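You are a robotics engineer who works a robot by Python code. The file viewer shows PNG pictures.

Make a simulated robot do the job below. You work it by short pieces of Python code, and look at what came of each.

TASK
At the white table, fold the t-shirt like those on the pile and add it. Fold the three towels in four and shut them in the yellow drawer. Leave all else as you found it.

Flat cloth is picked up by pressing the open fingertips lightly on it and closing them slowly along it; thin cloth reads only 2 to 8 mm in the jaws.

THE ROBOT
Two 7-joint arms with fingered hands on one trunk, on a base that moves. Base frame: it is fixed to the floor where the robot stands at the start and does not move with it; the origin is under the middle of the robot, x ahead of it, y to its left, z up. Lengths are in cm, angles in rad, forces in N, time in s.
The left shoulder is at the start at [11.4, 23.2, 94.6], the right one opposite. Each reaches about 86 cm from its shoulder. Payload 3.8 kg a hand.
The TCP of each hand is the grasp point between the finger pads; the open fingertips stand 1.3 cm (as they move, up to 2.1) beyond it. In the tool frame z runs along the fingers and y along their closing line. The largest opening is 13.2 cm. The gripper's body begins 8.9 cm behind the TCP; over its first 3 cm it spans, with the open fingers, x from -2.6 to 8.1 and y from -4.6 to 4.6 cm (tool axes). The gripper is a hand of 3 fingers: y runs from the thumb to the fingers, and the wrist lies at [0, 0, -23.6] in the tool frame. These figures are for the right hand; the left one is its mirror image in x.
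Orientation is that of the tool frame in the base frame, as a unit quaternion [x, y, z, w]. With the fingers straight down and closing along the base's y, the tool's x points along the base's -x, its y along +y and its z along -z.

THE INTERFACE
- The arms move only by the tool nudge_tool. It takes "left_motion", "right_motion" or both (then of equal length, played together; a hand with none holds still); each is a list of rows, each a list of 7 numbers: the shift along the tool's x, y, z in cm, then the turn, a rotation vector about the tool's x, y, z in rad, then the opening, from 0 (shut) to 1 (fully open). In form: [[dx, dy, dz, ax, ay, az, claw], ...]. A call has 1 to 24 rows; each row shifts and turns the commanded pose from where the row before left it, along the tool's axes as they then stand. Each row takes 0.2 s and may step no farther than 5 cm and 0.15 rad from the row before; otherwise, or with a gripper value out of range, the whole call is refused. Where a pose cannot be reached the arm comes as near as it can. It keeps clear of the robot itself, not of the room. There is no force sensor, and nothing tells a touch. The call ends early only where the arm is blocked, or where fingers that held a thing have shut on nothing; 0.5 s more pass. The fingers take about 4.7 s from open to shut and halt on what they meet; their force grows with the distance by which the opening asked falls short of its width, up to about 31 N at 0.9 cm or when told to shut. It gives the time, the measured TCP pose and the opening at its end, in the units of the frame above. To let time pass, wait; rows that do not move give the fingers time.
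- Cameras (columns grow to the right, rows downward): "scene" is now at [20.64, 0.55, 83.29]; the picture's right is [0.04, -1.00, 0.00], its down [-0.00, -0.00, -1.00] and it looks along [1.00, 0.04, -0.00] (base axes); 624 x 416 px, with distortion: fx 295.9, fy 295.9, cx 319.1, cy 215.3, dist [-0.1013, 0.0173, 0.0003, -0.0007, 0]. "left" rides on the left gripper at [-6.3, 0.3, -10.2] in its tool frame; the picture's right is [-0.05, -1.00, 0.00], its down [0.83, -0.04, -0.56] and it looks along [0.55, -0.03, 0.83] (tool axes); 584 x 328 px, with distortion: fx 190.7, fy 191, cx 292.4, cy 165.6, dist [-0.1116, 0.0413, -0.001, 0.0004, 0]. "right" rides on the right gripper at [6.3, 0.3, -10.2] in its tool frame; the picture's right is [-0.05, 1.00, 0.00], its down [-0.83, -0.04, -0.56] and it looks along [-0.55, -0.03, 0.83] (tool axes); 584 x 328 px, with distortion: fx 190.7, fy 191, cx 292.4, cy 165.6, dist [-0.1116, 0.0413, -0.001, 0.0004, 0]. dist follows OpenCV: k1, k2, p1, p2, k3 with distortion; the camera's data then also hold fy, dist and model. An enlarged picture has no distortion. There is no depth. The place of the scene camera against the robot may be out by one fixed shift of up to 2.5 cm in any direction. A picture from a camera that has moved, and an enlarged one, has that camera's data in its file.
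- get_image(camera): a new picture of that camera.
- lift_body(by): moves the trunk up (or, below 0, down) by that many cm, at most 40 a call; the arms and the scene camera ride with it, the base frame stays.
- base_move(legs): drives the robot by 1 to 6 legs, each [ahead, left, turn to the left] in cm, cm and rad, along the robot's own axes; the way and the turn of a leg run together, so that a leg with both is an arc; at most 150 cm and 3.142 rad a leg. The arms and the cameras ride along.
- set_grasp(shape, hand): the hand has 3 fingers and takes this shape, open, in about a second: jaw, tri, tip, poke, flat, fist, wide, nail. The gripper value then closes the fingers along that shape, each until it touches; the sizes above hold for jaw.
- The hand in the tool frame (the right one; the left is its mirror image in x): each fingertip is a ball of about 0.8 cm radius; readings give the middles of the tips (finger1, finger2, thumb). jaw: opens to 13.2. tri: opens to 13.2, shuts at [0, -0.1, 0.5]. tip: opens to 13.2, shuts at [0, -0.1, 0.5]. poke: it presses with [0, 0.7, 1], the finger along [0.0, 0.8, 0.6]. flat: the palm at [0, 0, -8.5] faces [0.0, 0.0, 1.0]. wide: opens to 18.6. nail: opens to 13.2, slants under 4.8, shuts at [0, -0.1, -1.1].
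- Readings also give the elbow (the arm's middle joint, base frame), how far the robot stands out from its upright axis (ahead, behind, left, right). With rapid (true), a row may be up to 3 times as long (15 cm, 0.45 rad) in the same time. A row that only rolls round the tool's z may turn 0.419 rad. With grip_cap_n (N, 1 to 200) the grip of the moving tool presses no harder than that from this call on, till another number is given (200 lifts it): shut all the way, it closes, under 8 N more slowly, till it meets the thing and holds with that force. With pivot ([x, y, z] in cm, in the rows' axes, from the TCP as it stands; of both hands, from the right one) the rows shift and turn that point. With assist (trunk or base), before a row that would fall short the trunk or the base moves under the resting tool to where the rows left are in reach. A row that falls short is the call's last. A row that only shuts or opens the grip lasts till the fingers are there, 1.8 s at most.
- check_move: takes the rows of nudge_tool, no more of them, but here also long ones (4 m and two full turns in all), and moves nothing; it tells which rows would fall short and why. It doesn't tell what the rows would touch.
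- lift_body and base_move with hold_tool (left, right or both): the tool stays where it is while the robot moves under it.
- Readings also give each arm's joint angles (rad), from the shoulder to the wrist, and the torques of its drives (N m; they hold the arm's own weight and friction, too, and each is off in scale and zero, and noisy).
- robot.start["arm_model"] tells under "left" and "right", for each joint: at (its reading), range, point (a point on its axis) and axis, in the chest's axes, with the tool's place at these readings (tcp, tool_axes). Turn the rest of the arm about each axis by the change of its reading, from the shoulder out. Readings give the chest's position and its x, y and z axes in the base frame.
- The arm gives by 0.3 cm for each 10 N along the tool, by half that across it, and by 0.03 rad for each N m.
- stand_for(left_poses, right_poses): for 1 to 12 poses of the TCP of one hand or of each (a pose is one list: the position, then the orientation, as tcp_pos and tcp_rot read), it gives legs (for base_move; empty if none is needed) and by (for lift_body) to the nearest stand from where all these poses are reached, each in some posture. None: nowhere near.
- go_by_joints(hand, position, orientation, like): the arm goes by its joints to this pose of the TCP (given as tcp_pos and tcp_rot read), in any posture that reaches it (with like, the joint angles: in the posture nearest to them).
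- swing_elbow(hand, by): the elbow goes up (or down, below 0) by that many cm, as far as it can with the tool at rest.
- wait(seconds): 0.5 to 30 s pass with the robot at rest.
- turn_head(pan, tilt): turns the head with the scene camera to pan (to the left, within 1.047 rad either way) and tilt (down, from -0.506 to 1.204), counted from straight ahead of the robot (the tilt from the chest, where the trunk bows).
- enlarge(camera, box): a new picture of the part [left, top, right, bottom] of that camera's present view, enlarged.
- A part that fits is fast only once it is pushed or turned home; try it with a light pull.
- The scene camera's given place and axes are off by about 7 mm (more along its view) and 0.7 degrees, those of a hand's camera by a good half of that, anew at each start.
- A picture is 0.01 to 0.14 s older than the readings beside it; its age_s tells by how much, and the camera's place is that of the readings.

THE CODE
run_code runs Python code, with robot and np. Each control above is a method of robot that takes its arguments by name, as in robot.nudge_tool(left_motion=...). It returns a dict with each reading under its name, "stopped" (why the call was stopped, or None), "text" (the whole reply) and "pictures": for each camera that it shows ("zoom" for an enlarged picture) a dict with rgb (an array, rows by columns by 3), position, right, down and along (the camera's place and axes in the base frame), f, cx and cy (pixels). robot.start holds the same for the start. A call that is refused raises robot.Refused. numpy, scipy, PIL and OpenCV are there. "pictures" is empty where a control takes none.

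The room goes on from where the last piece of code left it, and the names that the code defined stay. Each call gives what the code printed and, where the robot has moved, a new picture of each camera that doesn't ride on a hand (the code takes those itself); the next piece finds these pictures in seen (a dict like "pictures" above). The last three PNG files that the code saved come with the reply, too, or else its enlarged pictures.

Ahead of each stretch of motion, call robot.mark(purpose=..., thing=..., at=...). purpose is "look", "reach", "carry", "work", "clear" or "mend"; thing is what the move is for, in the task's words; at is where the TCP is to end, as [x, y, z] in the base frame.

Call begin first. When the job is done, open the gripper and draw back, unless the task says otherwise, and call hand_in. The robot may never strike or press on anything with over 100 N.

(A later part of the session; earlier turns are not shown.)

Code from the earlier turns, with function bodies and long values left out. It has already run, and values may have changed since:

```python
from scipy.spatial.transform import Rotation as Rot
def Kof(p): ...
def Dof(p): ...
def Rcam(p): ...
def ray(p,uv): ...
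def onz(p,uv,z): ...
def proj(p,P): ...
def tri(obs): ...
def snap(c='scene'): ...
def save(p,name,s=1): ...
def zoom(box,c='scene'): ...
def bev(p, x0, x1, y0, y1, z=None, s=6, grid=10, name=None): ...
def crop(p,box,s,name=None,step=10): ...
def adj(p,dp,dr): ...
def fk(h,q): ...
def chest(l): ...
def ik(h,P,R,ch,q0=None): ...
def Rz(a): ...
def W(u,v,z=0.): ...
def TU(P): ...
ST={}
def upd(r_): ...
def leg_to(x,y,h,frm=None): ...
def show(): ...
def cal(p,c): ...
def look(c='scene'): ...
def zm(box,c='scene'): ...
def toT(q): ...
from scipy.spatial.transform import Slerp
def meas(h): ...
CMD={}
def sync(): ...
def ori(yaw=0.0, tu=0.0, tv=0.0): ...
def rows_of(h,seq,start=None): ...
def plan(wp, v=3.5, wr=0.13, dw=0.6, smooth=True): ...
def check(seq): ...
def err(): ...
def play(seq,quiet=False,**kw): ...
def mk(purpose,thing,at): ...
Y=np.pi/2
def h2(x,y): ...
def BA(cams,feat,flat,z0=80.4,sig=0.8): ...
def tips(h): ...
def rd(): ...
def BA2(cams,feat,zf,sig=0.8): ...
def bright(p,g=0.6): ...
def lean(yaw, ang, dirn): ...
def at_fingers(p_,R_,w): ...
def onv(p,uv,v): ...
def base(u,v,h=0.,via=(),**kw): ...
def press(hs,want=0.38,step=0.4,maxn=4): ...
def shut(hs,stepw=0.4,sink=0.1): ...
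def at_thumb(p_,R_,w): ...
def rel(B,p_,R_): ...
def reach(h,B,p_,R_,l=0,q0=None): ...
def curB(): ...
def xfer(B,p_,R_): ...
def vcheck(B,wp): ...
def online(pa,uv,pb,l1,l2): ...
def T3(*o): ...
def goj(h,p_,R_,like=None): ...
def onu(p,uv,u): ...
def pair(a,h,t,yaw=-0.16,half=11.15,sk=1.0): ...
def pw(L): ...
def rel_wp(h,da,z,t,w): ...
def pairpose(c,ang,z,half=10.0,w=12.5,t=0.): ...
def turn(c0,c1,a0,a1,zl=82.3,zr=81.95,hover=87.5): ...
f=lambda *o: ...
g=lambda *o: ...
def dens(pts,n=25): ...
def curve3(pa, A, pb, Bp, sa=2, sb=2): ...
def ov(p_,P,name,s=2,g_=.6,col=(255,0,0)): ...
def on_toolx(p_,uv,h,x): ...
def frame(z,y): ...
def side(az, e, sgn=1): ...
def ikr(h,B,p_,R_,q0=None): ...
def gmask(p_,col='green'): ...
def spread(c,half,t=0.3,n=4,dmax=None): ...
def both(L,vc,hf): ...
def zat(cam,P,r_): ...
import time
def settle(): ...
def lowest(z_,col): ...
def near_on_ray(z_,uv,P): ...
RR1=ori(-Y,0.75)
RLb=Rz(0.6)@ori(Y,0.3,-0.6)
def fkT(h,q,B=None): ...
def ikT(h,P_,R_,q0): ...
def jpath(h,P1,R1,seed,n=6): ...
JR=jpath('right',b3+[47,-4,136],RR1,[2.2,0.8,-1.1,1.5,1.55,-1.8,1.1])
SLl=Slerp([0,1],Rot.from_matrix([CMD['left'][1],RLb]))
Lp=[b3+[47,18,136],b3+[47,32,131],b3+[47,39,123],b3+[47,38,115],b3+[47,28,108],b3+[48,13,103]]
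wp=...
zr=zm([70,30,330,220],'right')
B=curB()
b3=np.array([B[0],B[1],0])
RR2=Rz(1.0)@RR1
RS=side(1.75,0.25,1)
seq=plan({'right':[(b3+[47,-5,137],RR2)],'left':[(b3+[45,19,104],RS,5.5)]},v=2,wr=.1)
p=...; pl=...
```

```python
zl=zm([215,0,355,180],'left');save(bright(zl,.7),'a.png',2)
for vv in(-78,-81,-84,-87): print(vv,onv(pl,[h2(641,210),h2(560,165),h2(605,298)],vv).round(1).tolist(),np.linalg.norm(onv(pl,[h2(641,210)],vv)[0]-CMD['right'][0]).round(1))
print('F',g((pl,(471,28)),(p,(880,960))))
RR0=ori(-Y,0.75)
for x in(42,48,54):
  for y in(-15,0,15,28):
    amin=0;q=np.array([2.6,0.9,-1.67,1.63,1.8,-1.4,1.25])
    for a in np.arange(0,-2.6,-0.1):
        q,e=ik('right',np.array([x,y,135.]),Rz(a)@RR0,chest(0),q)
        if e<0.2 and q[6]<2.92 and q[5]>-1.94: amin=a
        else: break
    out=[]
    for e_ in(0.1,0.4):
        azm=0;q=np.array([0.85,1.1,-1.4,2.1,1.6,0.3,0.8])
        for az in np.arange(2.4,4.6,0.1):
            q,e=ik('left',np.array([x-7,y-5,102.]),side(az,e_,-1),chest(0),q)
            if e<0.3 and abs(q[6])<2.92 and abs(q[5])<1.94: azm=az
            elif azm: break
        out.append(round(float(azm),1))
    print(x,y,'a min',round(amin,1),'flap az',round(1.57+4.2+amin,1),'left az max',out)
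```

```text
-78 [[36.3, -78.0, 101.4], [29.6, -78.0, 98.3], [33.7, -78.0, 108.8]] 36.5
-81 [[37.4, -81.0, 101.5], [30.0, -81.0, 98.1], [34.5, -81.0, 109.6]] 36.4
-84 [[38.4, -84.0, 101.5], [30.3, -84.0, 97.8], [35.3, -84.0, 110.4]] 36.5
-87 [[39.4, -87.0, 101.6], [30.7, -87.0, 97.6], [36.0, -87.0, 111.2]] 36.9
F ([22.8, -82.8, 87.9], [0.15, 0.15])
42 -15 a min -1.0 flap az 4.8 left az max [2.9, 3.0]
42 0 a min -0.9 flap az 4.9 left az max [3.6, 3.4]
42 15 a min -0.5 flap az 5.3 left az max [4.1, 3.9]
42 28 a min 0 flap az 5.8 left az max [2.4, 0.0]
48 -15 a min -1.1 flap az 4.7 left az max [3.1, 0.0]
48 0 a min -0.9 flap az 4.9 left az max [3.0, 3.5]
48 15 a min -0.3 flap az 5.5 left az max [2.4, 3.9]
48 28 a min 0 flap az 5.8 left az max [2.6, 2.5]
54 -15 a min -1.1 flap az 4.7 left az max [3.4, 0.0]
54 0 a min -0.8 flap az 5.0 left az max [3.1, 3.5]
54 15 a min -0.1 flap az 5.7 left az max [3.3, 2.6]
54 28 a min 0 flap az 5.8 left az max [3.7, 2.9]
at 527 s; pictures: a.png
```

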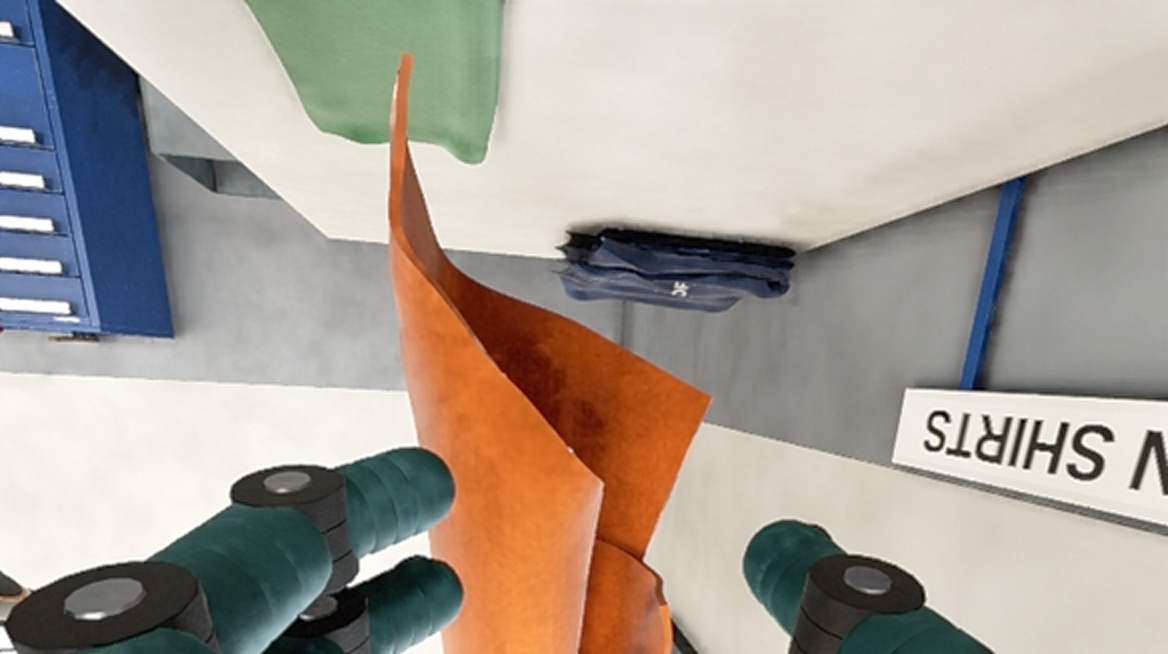

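```python
RR3=Rz(2.15)@RR1
RS=side(1.6,0.45,1)
seq=plan({'right':[(b3+[41.5,-7,137],RR3)],'left':[(b3+[47,13,108],RS,5.5)]},v=1.5,wr=.09)
if 'every row' in check(seq):
    play(seq);show();time.sleep(2.5)
    p=look('scene');save(bright(p,.7),'a.png',2)
    pl=look('left');save(bright(pl,.7),'b.png',2)
```

```text
check: every row is in reach
left fingertips at the last pose, as now bent (base frame): [[88.6, -35.3, 106.7], [88.5, -36.4, 108.9], [95.7, -36.0, 107.9]]
right fingertips at the last pose, as now bent (base frame): [[84.1, -55.3, 137.2], [86.1, -54.1, 137.2], [85.5, -55.4, 136.7]]
rows 13 {'left': ([-0.04, 0.06, 0.01], 0.004, 5.44), 'right': ([-0.03, 0.01, 0.0], 0.0, 0.43)}
left T [ 29.85 -64.35 108.01] rot [-0.589, 0.609, -0.371, -0.38] w 5.44 q [0.934, 1.131, -0.571, 1.703, 2.265, -1.112, -2.587]
right T [ 24.36 -84.39 137.  ] rot [-0.239, 0.899, 0.354, -0.094] w 0.43 q [2.087, 0.838, -1.063, 0.895, 2.562, -1.977, -1.091]
base [44.48, -45.74, -0.061] [-17.11 -77.41   0.  ] trunk [-48.1, 0.0] clock 530.1
at 534 s; pictures: scene, a.png, b.png
```

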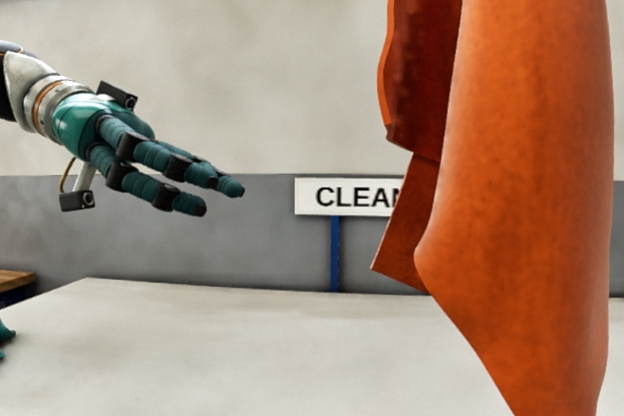

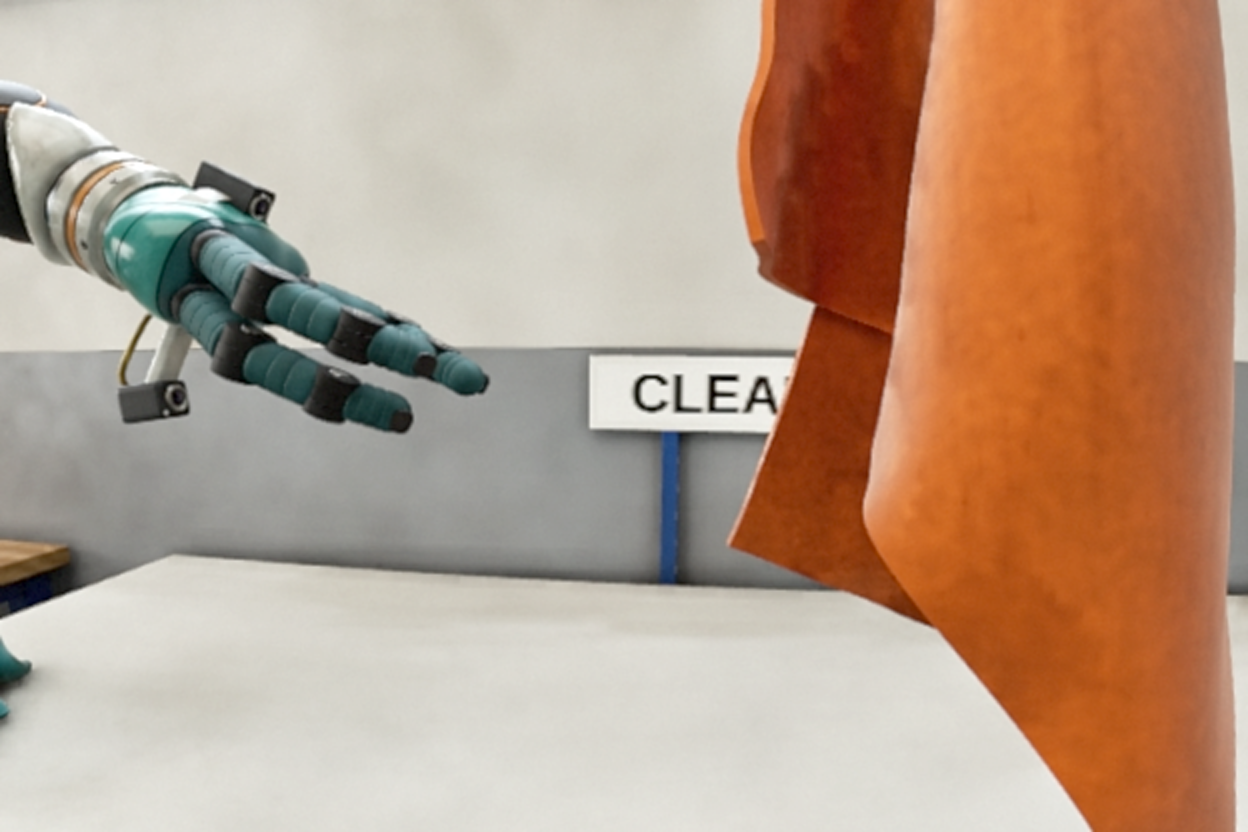

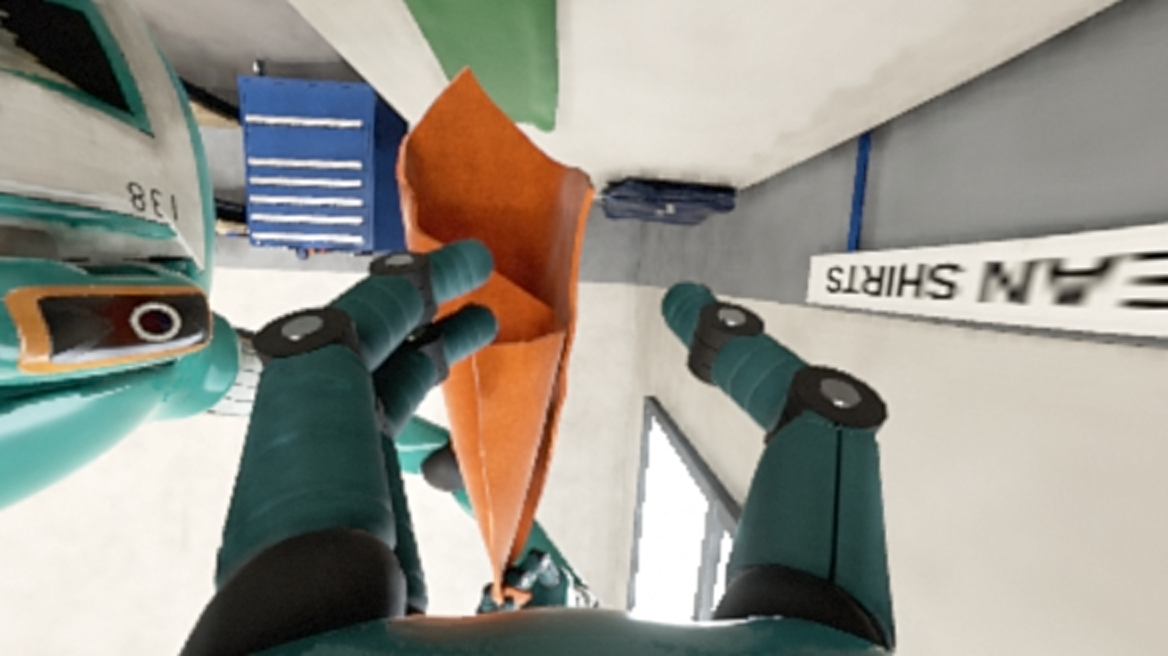

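```python
zs=zm([340,200,460,320],'scene');zl=zm([255,65,335,185],'left')
save(bright(zs,.7),'a.png',2);save(bright(zl,.7),'b.png',2)
print(g((p,(728,545)),(pl,(592,190))),g((p,(790,385)),(pl,(575,275))))
q0=np.array(ST['right_joint angles'])
PF=b3+[47,-18.5,116];q1,e=ikT('right',PF,ori(-Y,0.4),[1.79,1.15,-1.06,1.97,-1.45,1.7,-1.91]);print(q1.round(2),e)
for qm in ([1.7,1.3,-1.5,2.2,0.5,0,-1.5],[1.9,1.35,-1.9,2.1,0.5,0,-1.5]):
    P_,R_=fkT('right',np.array(qm));print((P_-b3).round(),R_[:,2].round(2))
```

```text
([30.8, -77.3, 101.0], [0.42, 0.42]) ([30.1, -79.5, 107.3], [0.43, 0.43])
[ 1.77  1.2  -1.06  1.95 -1.54  1.65 -1.99] 1.5555484208139665e-05
[ 44.   1. 116.] [ 0.33  0.92 -0.22]
[ 50.  -8. 109.] [ 0.48  0.77 -0.42]
at 535 s; pictures: a.png, b.png
```

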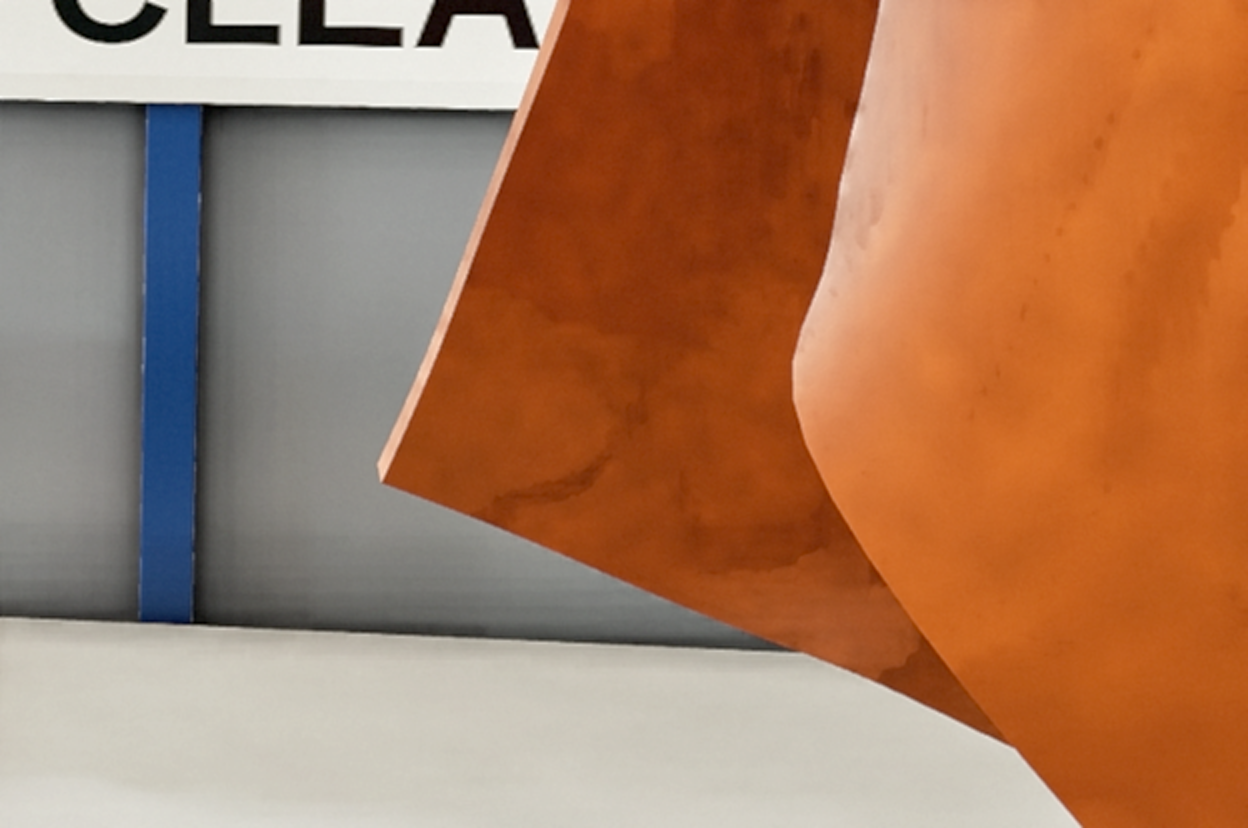

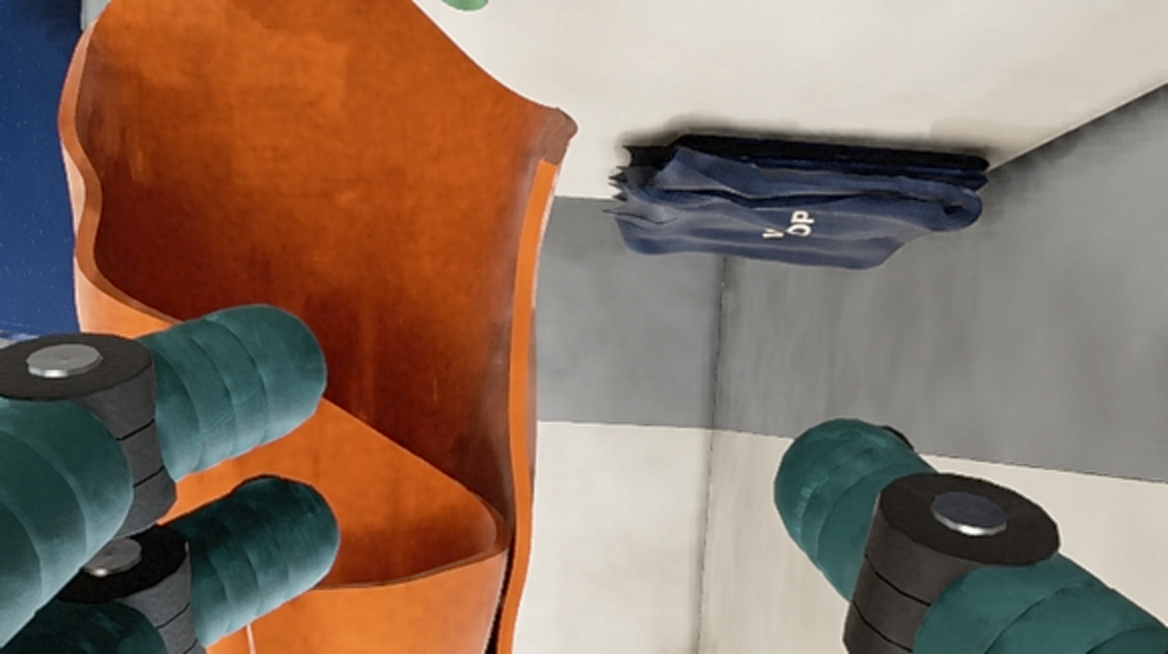

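```python
r_=g((zs,(381,473)),(zl,(549,162)));print(r_)
S=near_on_ray(zl,h2(549,162),r_[0]);print(S)
X,e=curve3(zs,[(381,473),(440,340),(500,180),(565,0)],zl,[(549,162),(530,240),(520,330),(517,430),(522,520)]);print(np.c_[X,e][::6].round(1))
ed=X[9]-X[1];ed/=np.linalg.norm(ed);print(ed.round(2),RS[:,0].round(2))
sync()
G=S+2.7*ed+2.0*RS[:,2]
mk('reach','orange towel',G)
seq=plan({'left':[(G-4.5*RS[:,2],RS,5.0),(G,RS,3.6),(G,RS,0.0)]},v=[2.5,1.4,1],dw=0.55)
if r_[1][0]<0.6 and 'every row' in check(seq):
    play(seq);play({'left':[(CMD['left'][0],RS,0.)]});rd()
    zl=zm([200,70,400,230],'left');save(bright(zl,.6),'b.png',2)
    p=look('scene');save(bright(p,.7),'a.png',2);print(np.linalg.norm(CMD['left'][0]-CMD['right'][0]))
```

```text
([29.9, -77.3, 101.2], [0.1, 0.1])
[ 29.93 -77.31 101.26]
[[ 29.9 -77.3 101.2   0.2]
 [ 29.6 -78.  102.9   0. ]
 [ 29.4 -78.6 104.9   0. ]
 [ 29.4 -79.3 107.1   0.1]]
[-0.16 -0.31  0.94] [ 0.01 -0.43  0.9 ]
check: every row is in reach
left fingertips at the last pose, as now bent (base frame): [[87.4, -50.9, 101.6], [87.3, -52.0, 103.8], [94.5, -51.6, 102.8]]
rows 15 {'left': ([0.0, 0.01, 0.05], 0.005, 0.97), 'right': ([0.0, -0.04, 0.01], 0.0, 0.43)}
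rows 1 {'left': ([0.0, 0.01, 0.06], 0.005, 0.97), 'right': ([0.0, -0.04, 0.01], 0.0, 0.43)}
  left dz 0.06 w 0.97 tips [ 1.07  0.34  0.81  0.33 -0.65  0.09] tq [14.46, 5.52, 6.78, 1.8, 0.42, 0.67, -0.02]
  right dz 0.01 w 0.43 tips [ 0.47  0.33  0.62  0.32 -0.48 -0.01] tq [16.38, 3.91, 4.4, -0.87, 0.74, 0.23, -0.03]
34.76222693191274
at 541 s; pictures: scene, b.png, a.png
```

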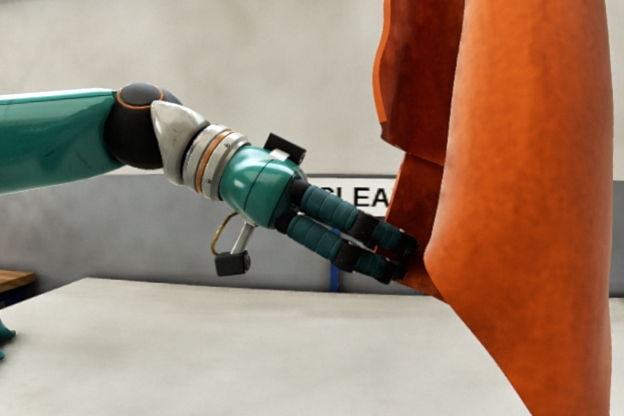

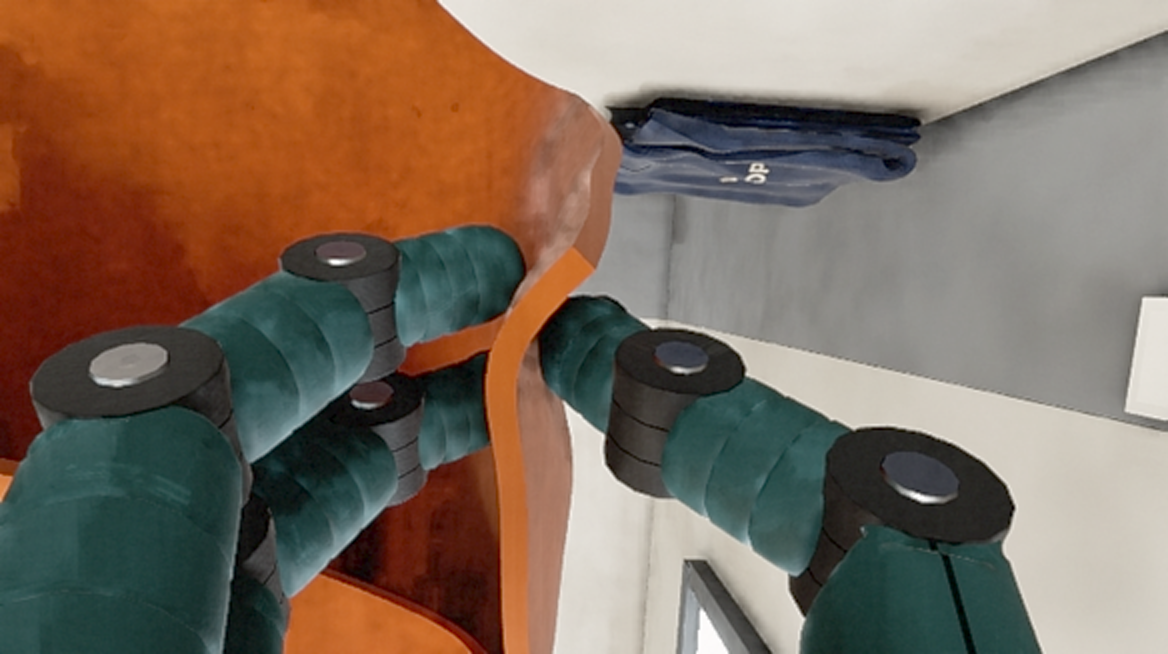

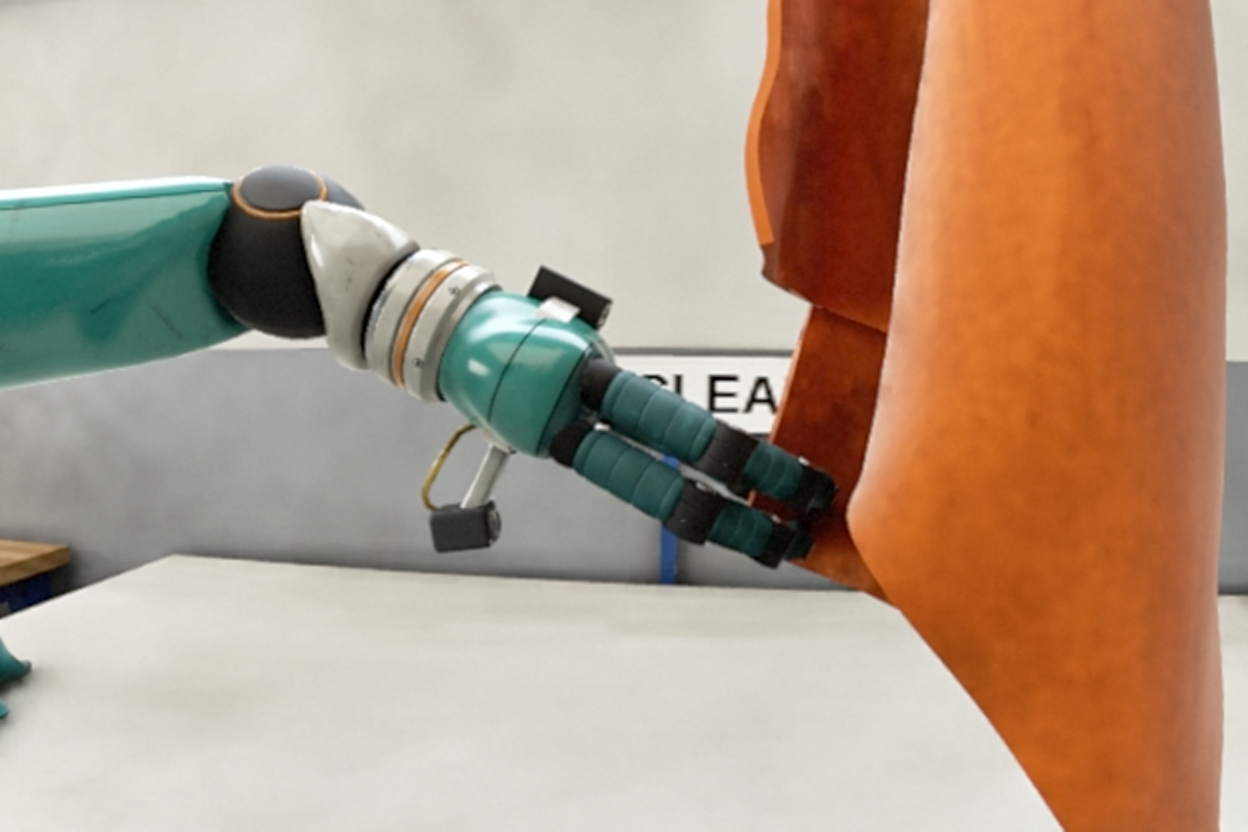

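```python
def qpath(h,Q,ns,Pend=None,Rend=None):
    p0,R0=fkT(h,Q[0]);dp=CMD[h][0]-p0;dr=Rot.from_matrix(CMD[h][1]@R0.T).as_rotvec();out=[];N=sum(ns);k=0
    for qa,qb,n in zip(Q[:-1],Q[1:],ns):
        for i in range(1,n+1):
            k+=1;s=k/N;p_,R_=fkT(h,np.array(qa)+(np.array(qb)-np.array(qa))*i/n);out.append((p_+dp*(1-s),Rot.from_rotvec(dr*(1-s)).as_matrix()@R_))
    return out
sync();q0=np.array(ST['right_joint angles'])
qa=[2.05,1.1,-1.35,1.65,1.9,-1.2,-2.0]
qm=[1.9,1.25,-1.65,2.05,0.75,0,-2.2]
qb=[1.85,1.25,-1.35,2.05,-0.6,0.75,-2.1]
JR=qpath('right',[q0,qa,qm,qb,q1],[4,4,4,4])
dirs=[(0.15,0.35,-0.92),(0.15,0.6,-0.78),(0.2,0.75,-0.6),(0.22,0.85,-.45),(.25,.9,-.3),(.3,.92,-.15),(.33,.93,-.05),(.35,.93,0),(.35,.93,0),(.33,.94,0),(.3,.95,0),(.25,.97,0),(.2,.98,0),(.12,1,0),(.05,1,0),(0,1,0)]
SLl=Slerp([0,.5,1],Rot.from_matrix([CMD['left'][1],Rz(-.2)@ori(Y,.6,-.2),ori(Y,.4)]))
wp={'right':[],'left':[]}
for i,((P_,R_),d) in enumerate(zip(JR,dirs)):
    d=np.array(d)/np.linalg.norm(d);Lp=P_+d*(32.5 if i<14 else 34.5)
    pull=d*0.8+[0,0,-.6];pull/=np.linalg.norm(pull)
    wp['right'].append((P_,R_));wp['left'].append((Lp,SLl((i+1)/16).as_matrix()))
    print(i,(P_-b3).round(),R_[:,2].round(2),(Lp-b3).round(),'pull in tool',(R_.T@pull).round(2))
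seq=plan(wp,v=2.5,wr=.14);print(len(seq['left']));t=check(seq)
```

```text
0 [ 45.  -6. 133.] [-0.16  0.53 -0.83] [ 50.   5. 103.] pull in tool [ 0.03 -0.43  0.9 ]
1 [ 48.  -7. 129.] [ 0.05  0.47 -0.88] [ 53.  13. 104.] pull in tool [ 0.06 -0.11  0.99]
2 [ 51.  -7. 126.] [ 0.24  0.41 -0.88] [ 57.  18. 106.] pull in tool [-0.03  0.13  0.99]
3 [ 52.  -7. 123.] [ 0.39  0.39 -0.83] [ 59.  21. 108.] pull in tool [-0.18  0.24  0.95]
4 [ 57.  -7. 122.] [ 0.61  0.43 -0.67] [ 65.  23. 112.] pull in tool [-0.26  0.39  0.88]
5 [ 59.  -5. 122.] [ 0.69  0.54 -0.48] [ 68.  26. 117.] pull in tool [-0.31  0.4   0.86]
6 [ 56.  -2. 122.] [ 0.63  0.71 -0.32] [ 67.  28. 120.] pull in tool [-0.28  0.37  0.88]
7 [ 49.   1. 119.] [ 0.42  0.87 -0.24] [ 61.  31. 119.] pull in tool [-0.13  0.37  0.92]
8 [ 45.   3. 123.] [ 0.24  0.96 -0.16] [ 56.  34. 123.] pull in tool [-0.12  0.46  0.88]
9 [ 40.   4. 124.] [ 0.04  0.98 -0.21] [ 50.  35. 124.] pull in tool [-0.13  0.47  0.87]
10 [ 36.   3. 122.] [-0.09  0.93 -0.36] [ 46.  34. 122.] pull in tool [-0.1   0.42  0.9 ]
11 [ 35.   1. 118.] [-0.09  0.82 -0.57] [ 43.  32. 118.] pull in tool [-0.    0.3   0.96]
12 [ 36.  -3. 116.] [-0.05  0.66 -0.75] [ 43.  29. 116.] pull in tool [0.19 0.21 0.96]
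13 [ 39.  -7. 114.] [ 0.07  0.47 -0.88] [ 43.  25. 114.] pull in tool [0.42 0.08 0.91]
14 [ 43. -13. 114.] [ 0.23  0.24 -0.94] [ 45.  22. 114.] pull in tool [ 0.64 -0.07  0.77]
15 [ 47. -18. 116.] [ 0.39  0.   -0.92] [ 47.  16. 116.] pull in tool [ 0.8  -0.23  0.55]
45
check: left hand would fall short: row 10, 11 (row 10: joint 7 at its end (1 is at the shoulder); short by 2.8 cm and 0.052 rad; another posture of the arm reaches the last pose; with assist the robot looks for a place from which the rows are in reach)
left fingertips at the last pose, as now bent (base frame): [[91.6, -31.4, 115.2], [91.7, -33.8, 115.4], [93.0, -32.7, 116.1]]
right fingertips at the last pose, as now bent (base frame): [[90.9, -65.9, 116.0], [90.9, -68.3, 116.0], [89.9, -67.0, 115.9]]
at 541 s; pictures: scene
```

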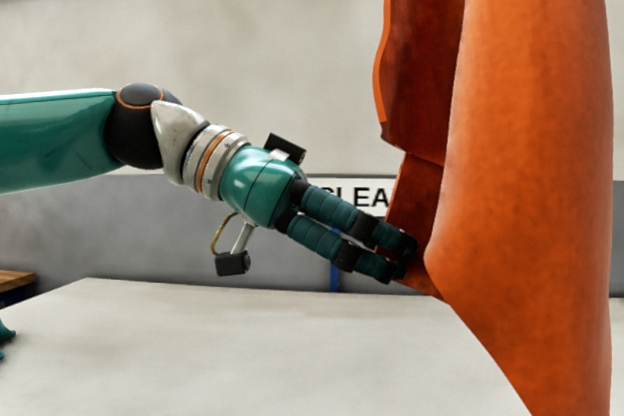

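```python
SLl=Slerp([0,.4,1],Rot.from_matrix([CMD['left'][1],Rz(.2)@ori(Y,.65,-.2),ori(Y,.4)]))
dirs2=[(d[0]*0.55,d[1],d[2]) for d in dirs]
wp={'right':[],'left':[]}
for i,((P_,R_),d) in enumerate(zip(JR,dirs2)):
    d=np.array(d)/np.linalg.norm(d);Lp=P_+d*(32.5 if i<14 else 34.5)
    wp['right'].append((P_,R_));wp['left'].append((Lp,SLl((i+1)/16).as_matrix()))
seq=plan(wp,v=2.5,wr=.14)
mk('work','orange towel',b3+[47,0,116])
if 'every row' in check(seq):
    try: play(seq)
    except RuntimeError: pass
    show();time.sleep(1)
    p=look('scene');save(bright(p,.7),'a.png',2)
    pl=look('left');pr=look('right')
    save(np.vstack([bright(pl['rgb'],.7),bright(pr['rgb'],.7)]),'b.png',2)
```

```text
check: every row is in reach
left fingertips at the last pose, as now bent (base frame): [[91.6, -31.4, 115.2], [91.7, -33.8, 115.4], [93.1, -32.7, 116.2]]
right fingertips at the last pose, as now bent (base frame): [[90.9, -65.9, 116.0], [90.8, -68.3, 116.0], [89.8, -67.0, 115.9]]
rows 45 {'left': ([-0.05, -0.07, -0.04], 0.003, 0.92), 'right': ([-0.02, 0.01, 0.07], 0.006, 0.32)}
left T [ 29.84 -61.47 115.96] rot [-0.672, 0.713, -0.144, 0.135] w 0.92 q [1.749, 1.105, -1.0, 1.936, 1.566, -1.71, -1.922]
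right T [ 29.87 -95.89 116.07] rot [0.712, 0.673, 0.136, 0.147] w 0.32 q [2.557, 1.204, -2.105, 1.958, -1.225, 1.101, -2.091]
base [44.48, -45.74, -0.061] [-17.11 -77.41   0.  ] trunk [-48.1, 0.0] clock 551.7
at 555 s; pictures: scene, a.png, b.png
```

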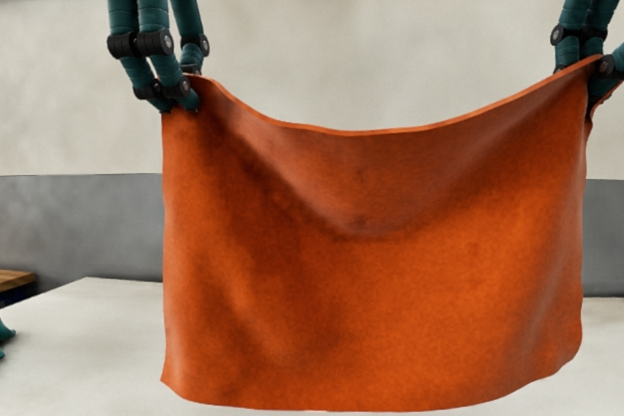

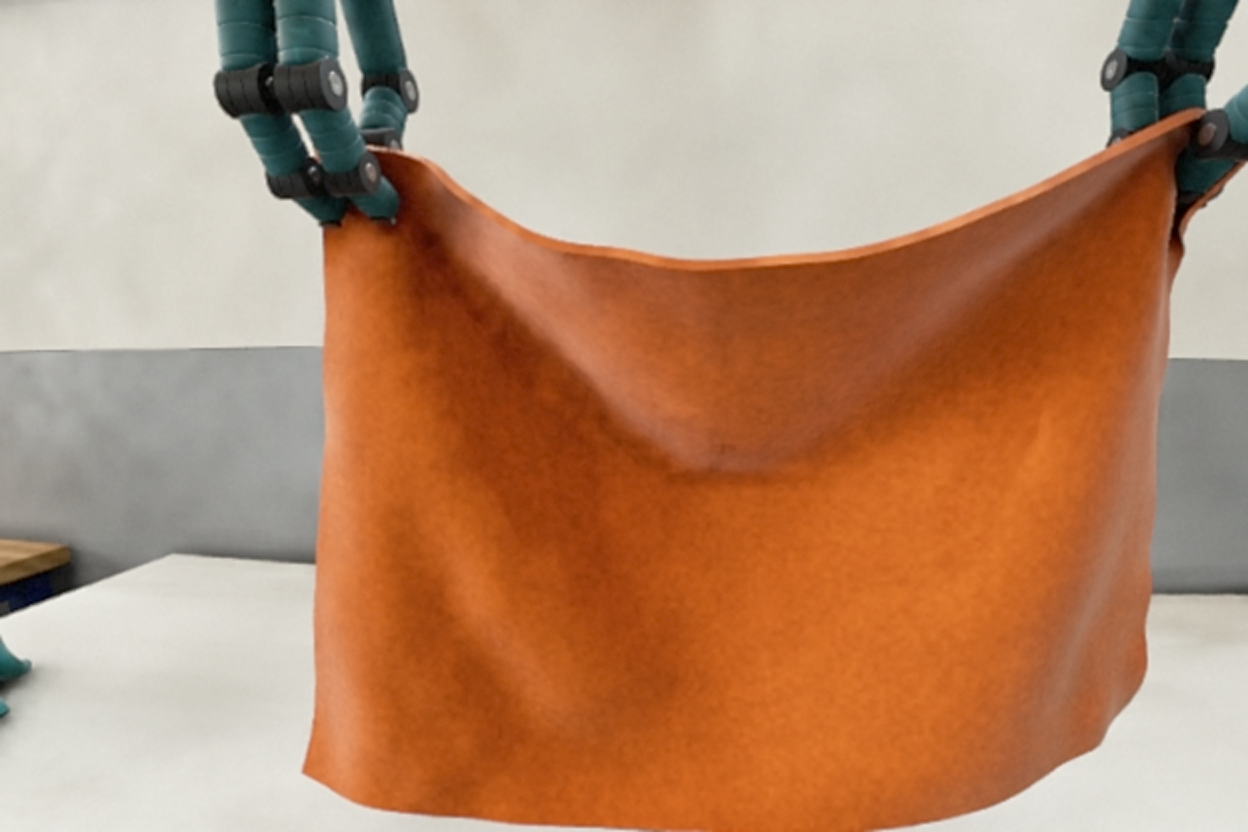

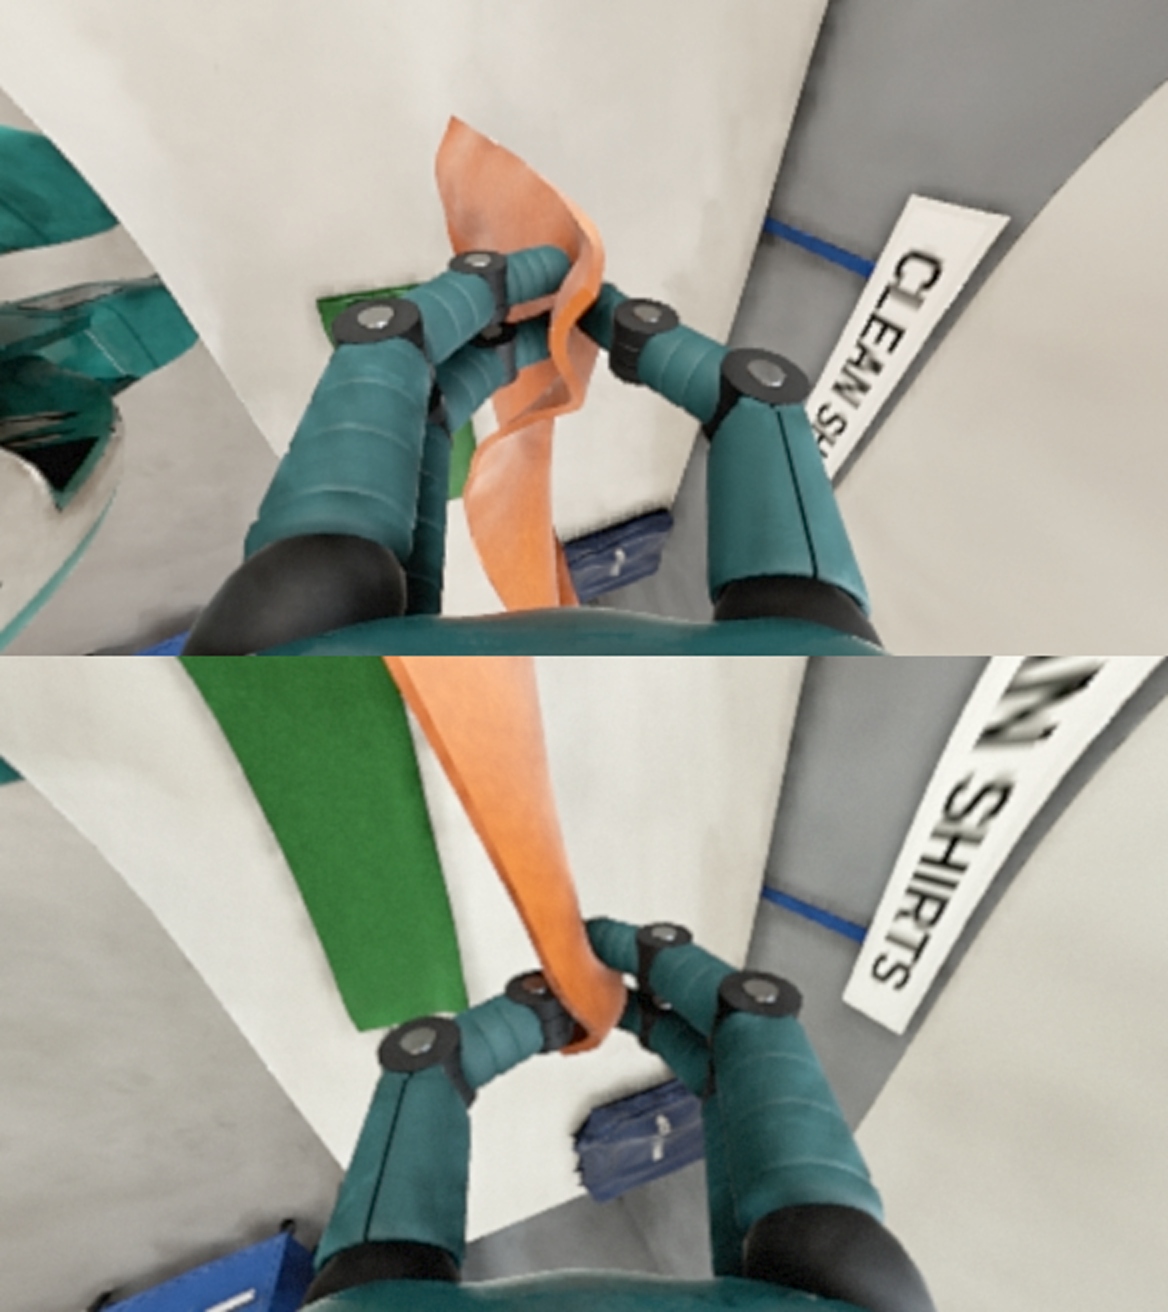

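```python
sync();vc=-78.7;hf=18.6
def both2(L,vc,hf,yl=Y,yr=-Y): return {'left':[((u,vc+hf,z),ori(yl,t)) for u,z,t in L],'right':[((u,vc-hf,z),ori(yr,t)) for u,z,t in L]}
mk('work','orange towel',(49,vc,93))
seq=plan(both2([(32,111.5,.2)],vc,hf),v=1.2)
play(seq);upd(robot.turn_head(pan=-0.05,tilt=0.35))
p=look('scene');save(bright(p,.7),'a.png',2)
pl=look('left');pr=look('right')
save(np.vstack([bright(pl['rgb'],.7),bright(pr['rgb'],.7)]),'b.png',2)
```

```text
rows 5 {'left': ([0.06, 0.0, 0.0], 0.004, 0.92), 'right': ([-0.06, 0.01, -0.07], 0.007, 0.32)}
at 558 s; pictures: scene, a.png, b.png
```

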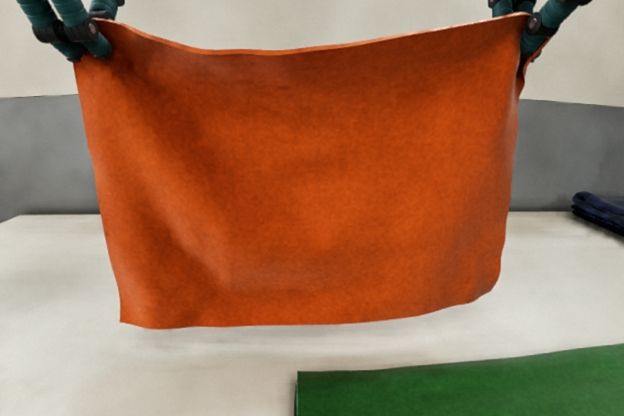

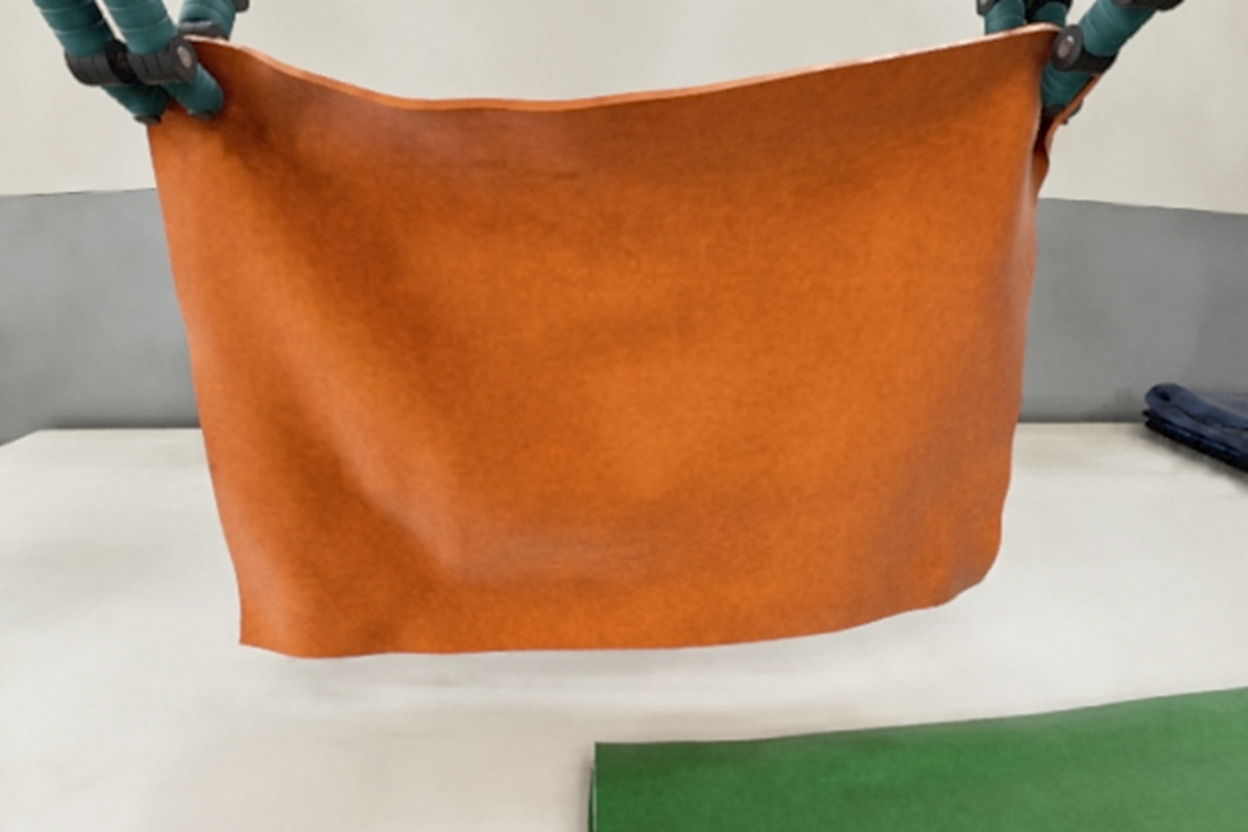

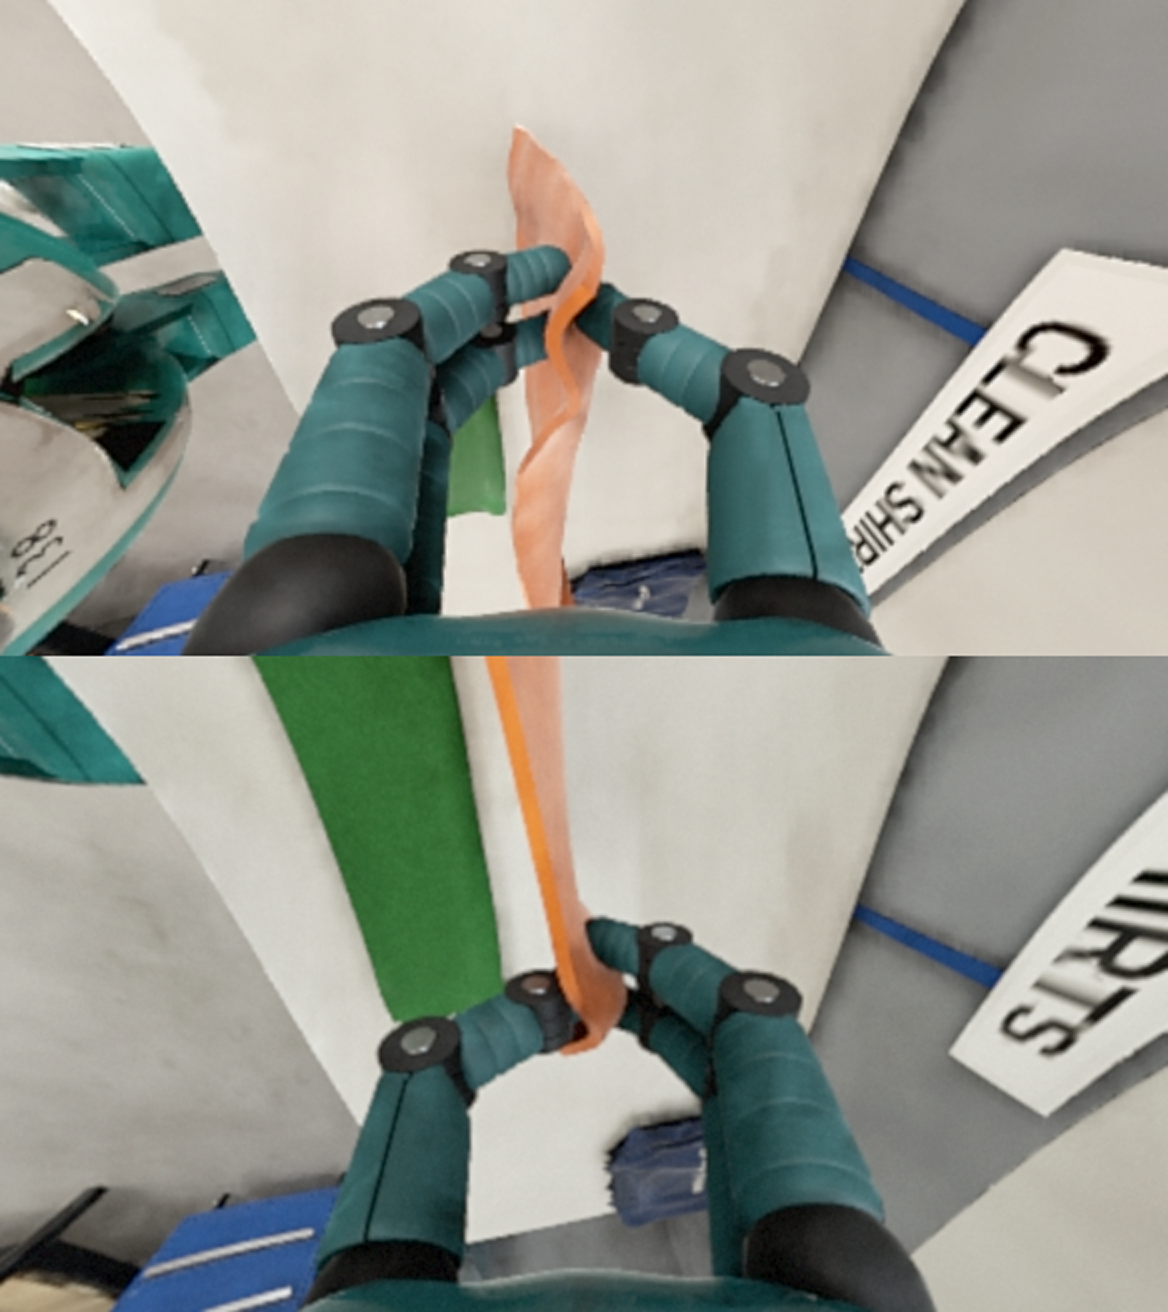

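```python
seq=plan(both2([(32.3,108.8,.15),(36.5,106.7,.1),(43,100.2,.2),(49.5,93.2,.38)],vc,hf),v=[1.3,1.4,1.8,1.8])
if 'every row' in check(seq):
    play(seq);upd(robot.turn_head(pan=-0.03,tilt=0.55))
    p=look('scene');save(bright(p,.7),'a.png',2)
    pl=look('left');pr=look('right')
    save(np.vstack([bright(pl['rgb'],.7),bright(pr['rgb'],.7)]),'b.png',2)
    save(bev(p,15,63,-109,-49,z=80.3,s=14,grid=5),'c.png')
```

```text
check: every row is in reach
left fingertips at the last pose, as now bent (base frame): [[111.4, -31.2, 92.5], [111.4, -33.6, 92.6], [112.7, -32.5, 93.3]]
right fingertips at the last pose, as now bent (base frame): [[110.4, -68.5, 92.9], [110.3, -70.9, 93.1], [109.6, -69.6, 93.2]]
rows 16 {'left': ([0.07, 0.02, -0.01], 0.004, 0.9), 'right': ([-0.06, -0.04, -0.05], 0.005, 0.32)}
at 563 s; pictures: scene, a.png, b.png, c.png
```

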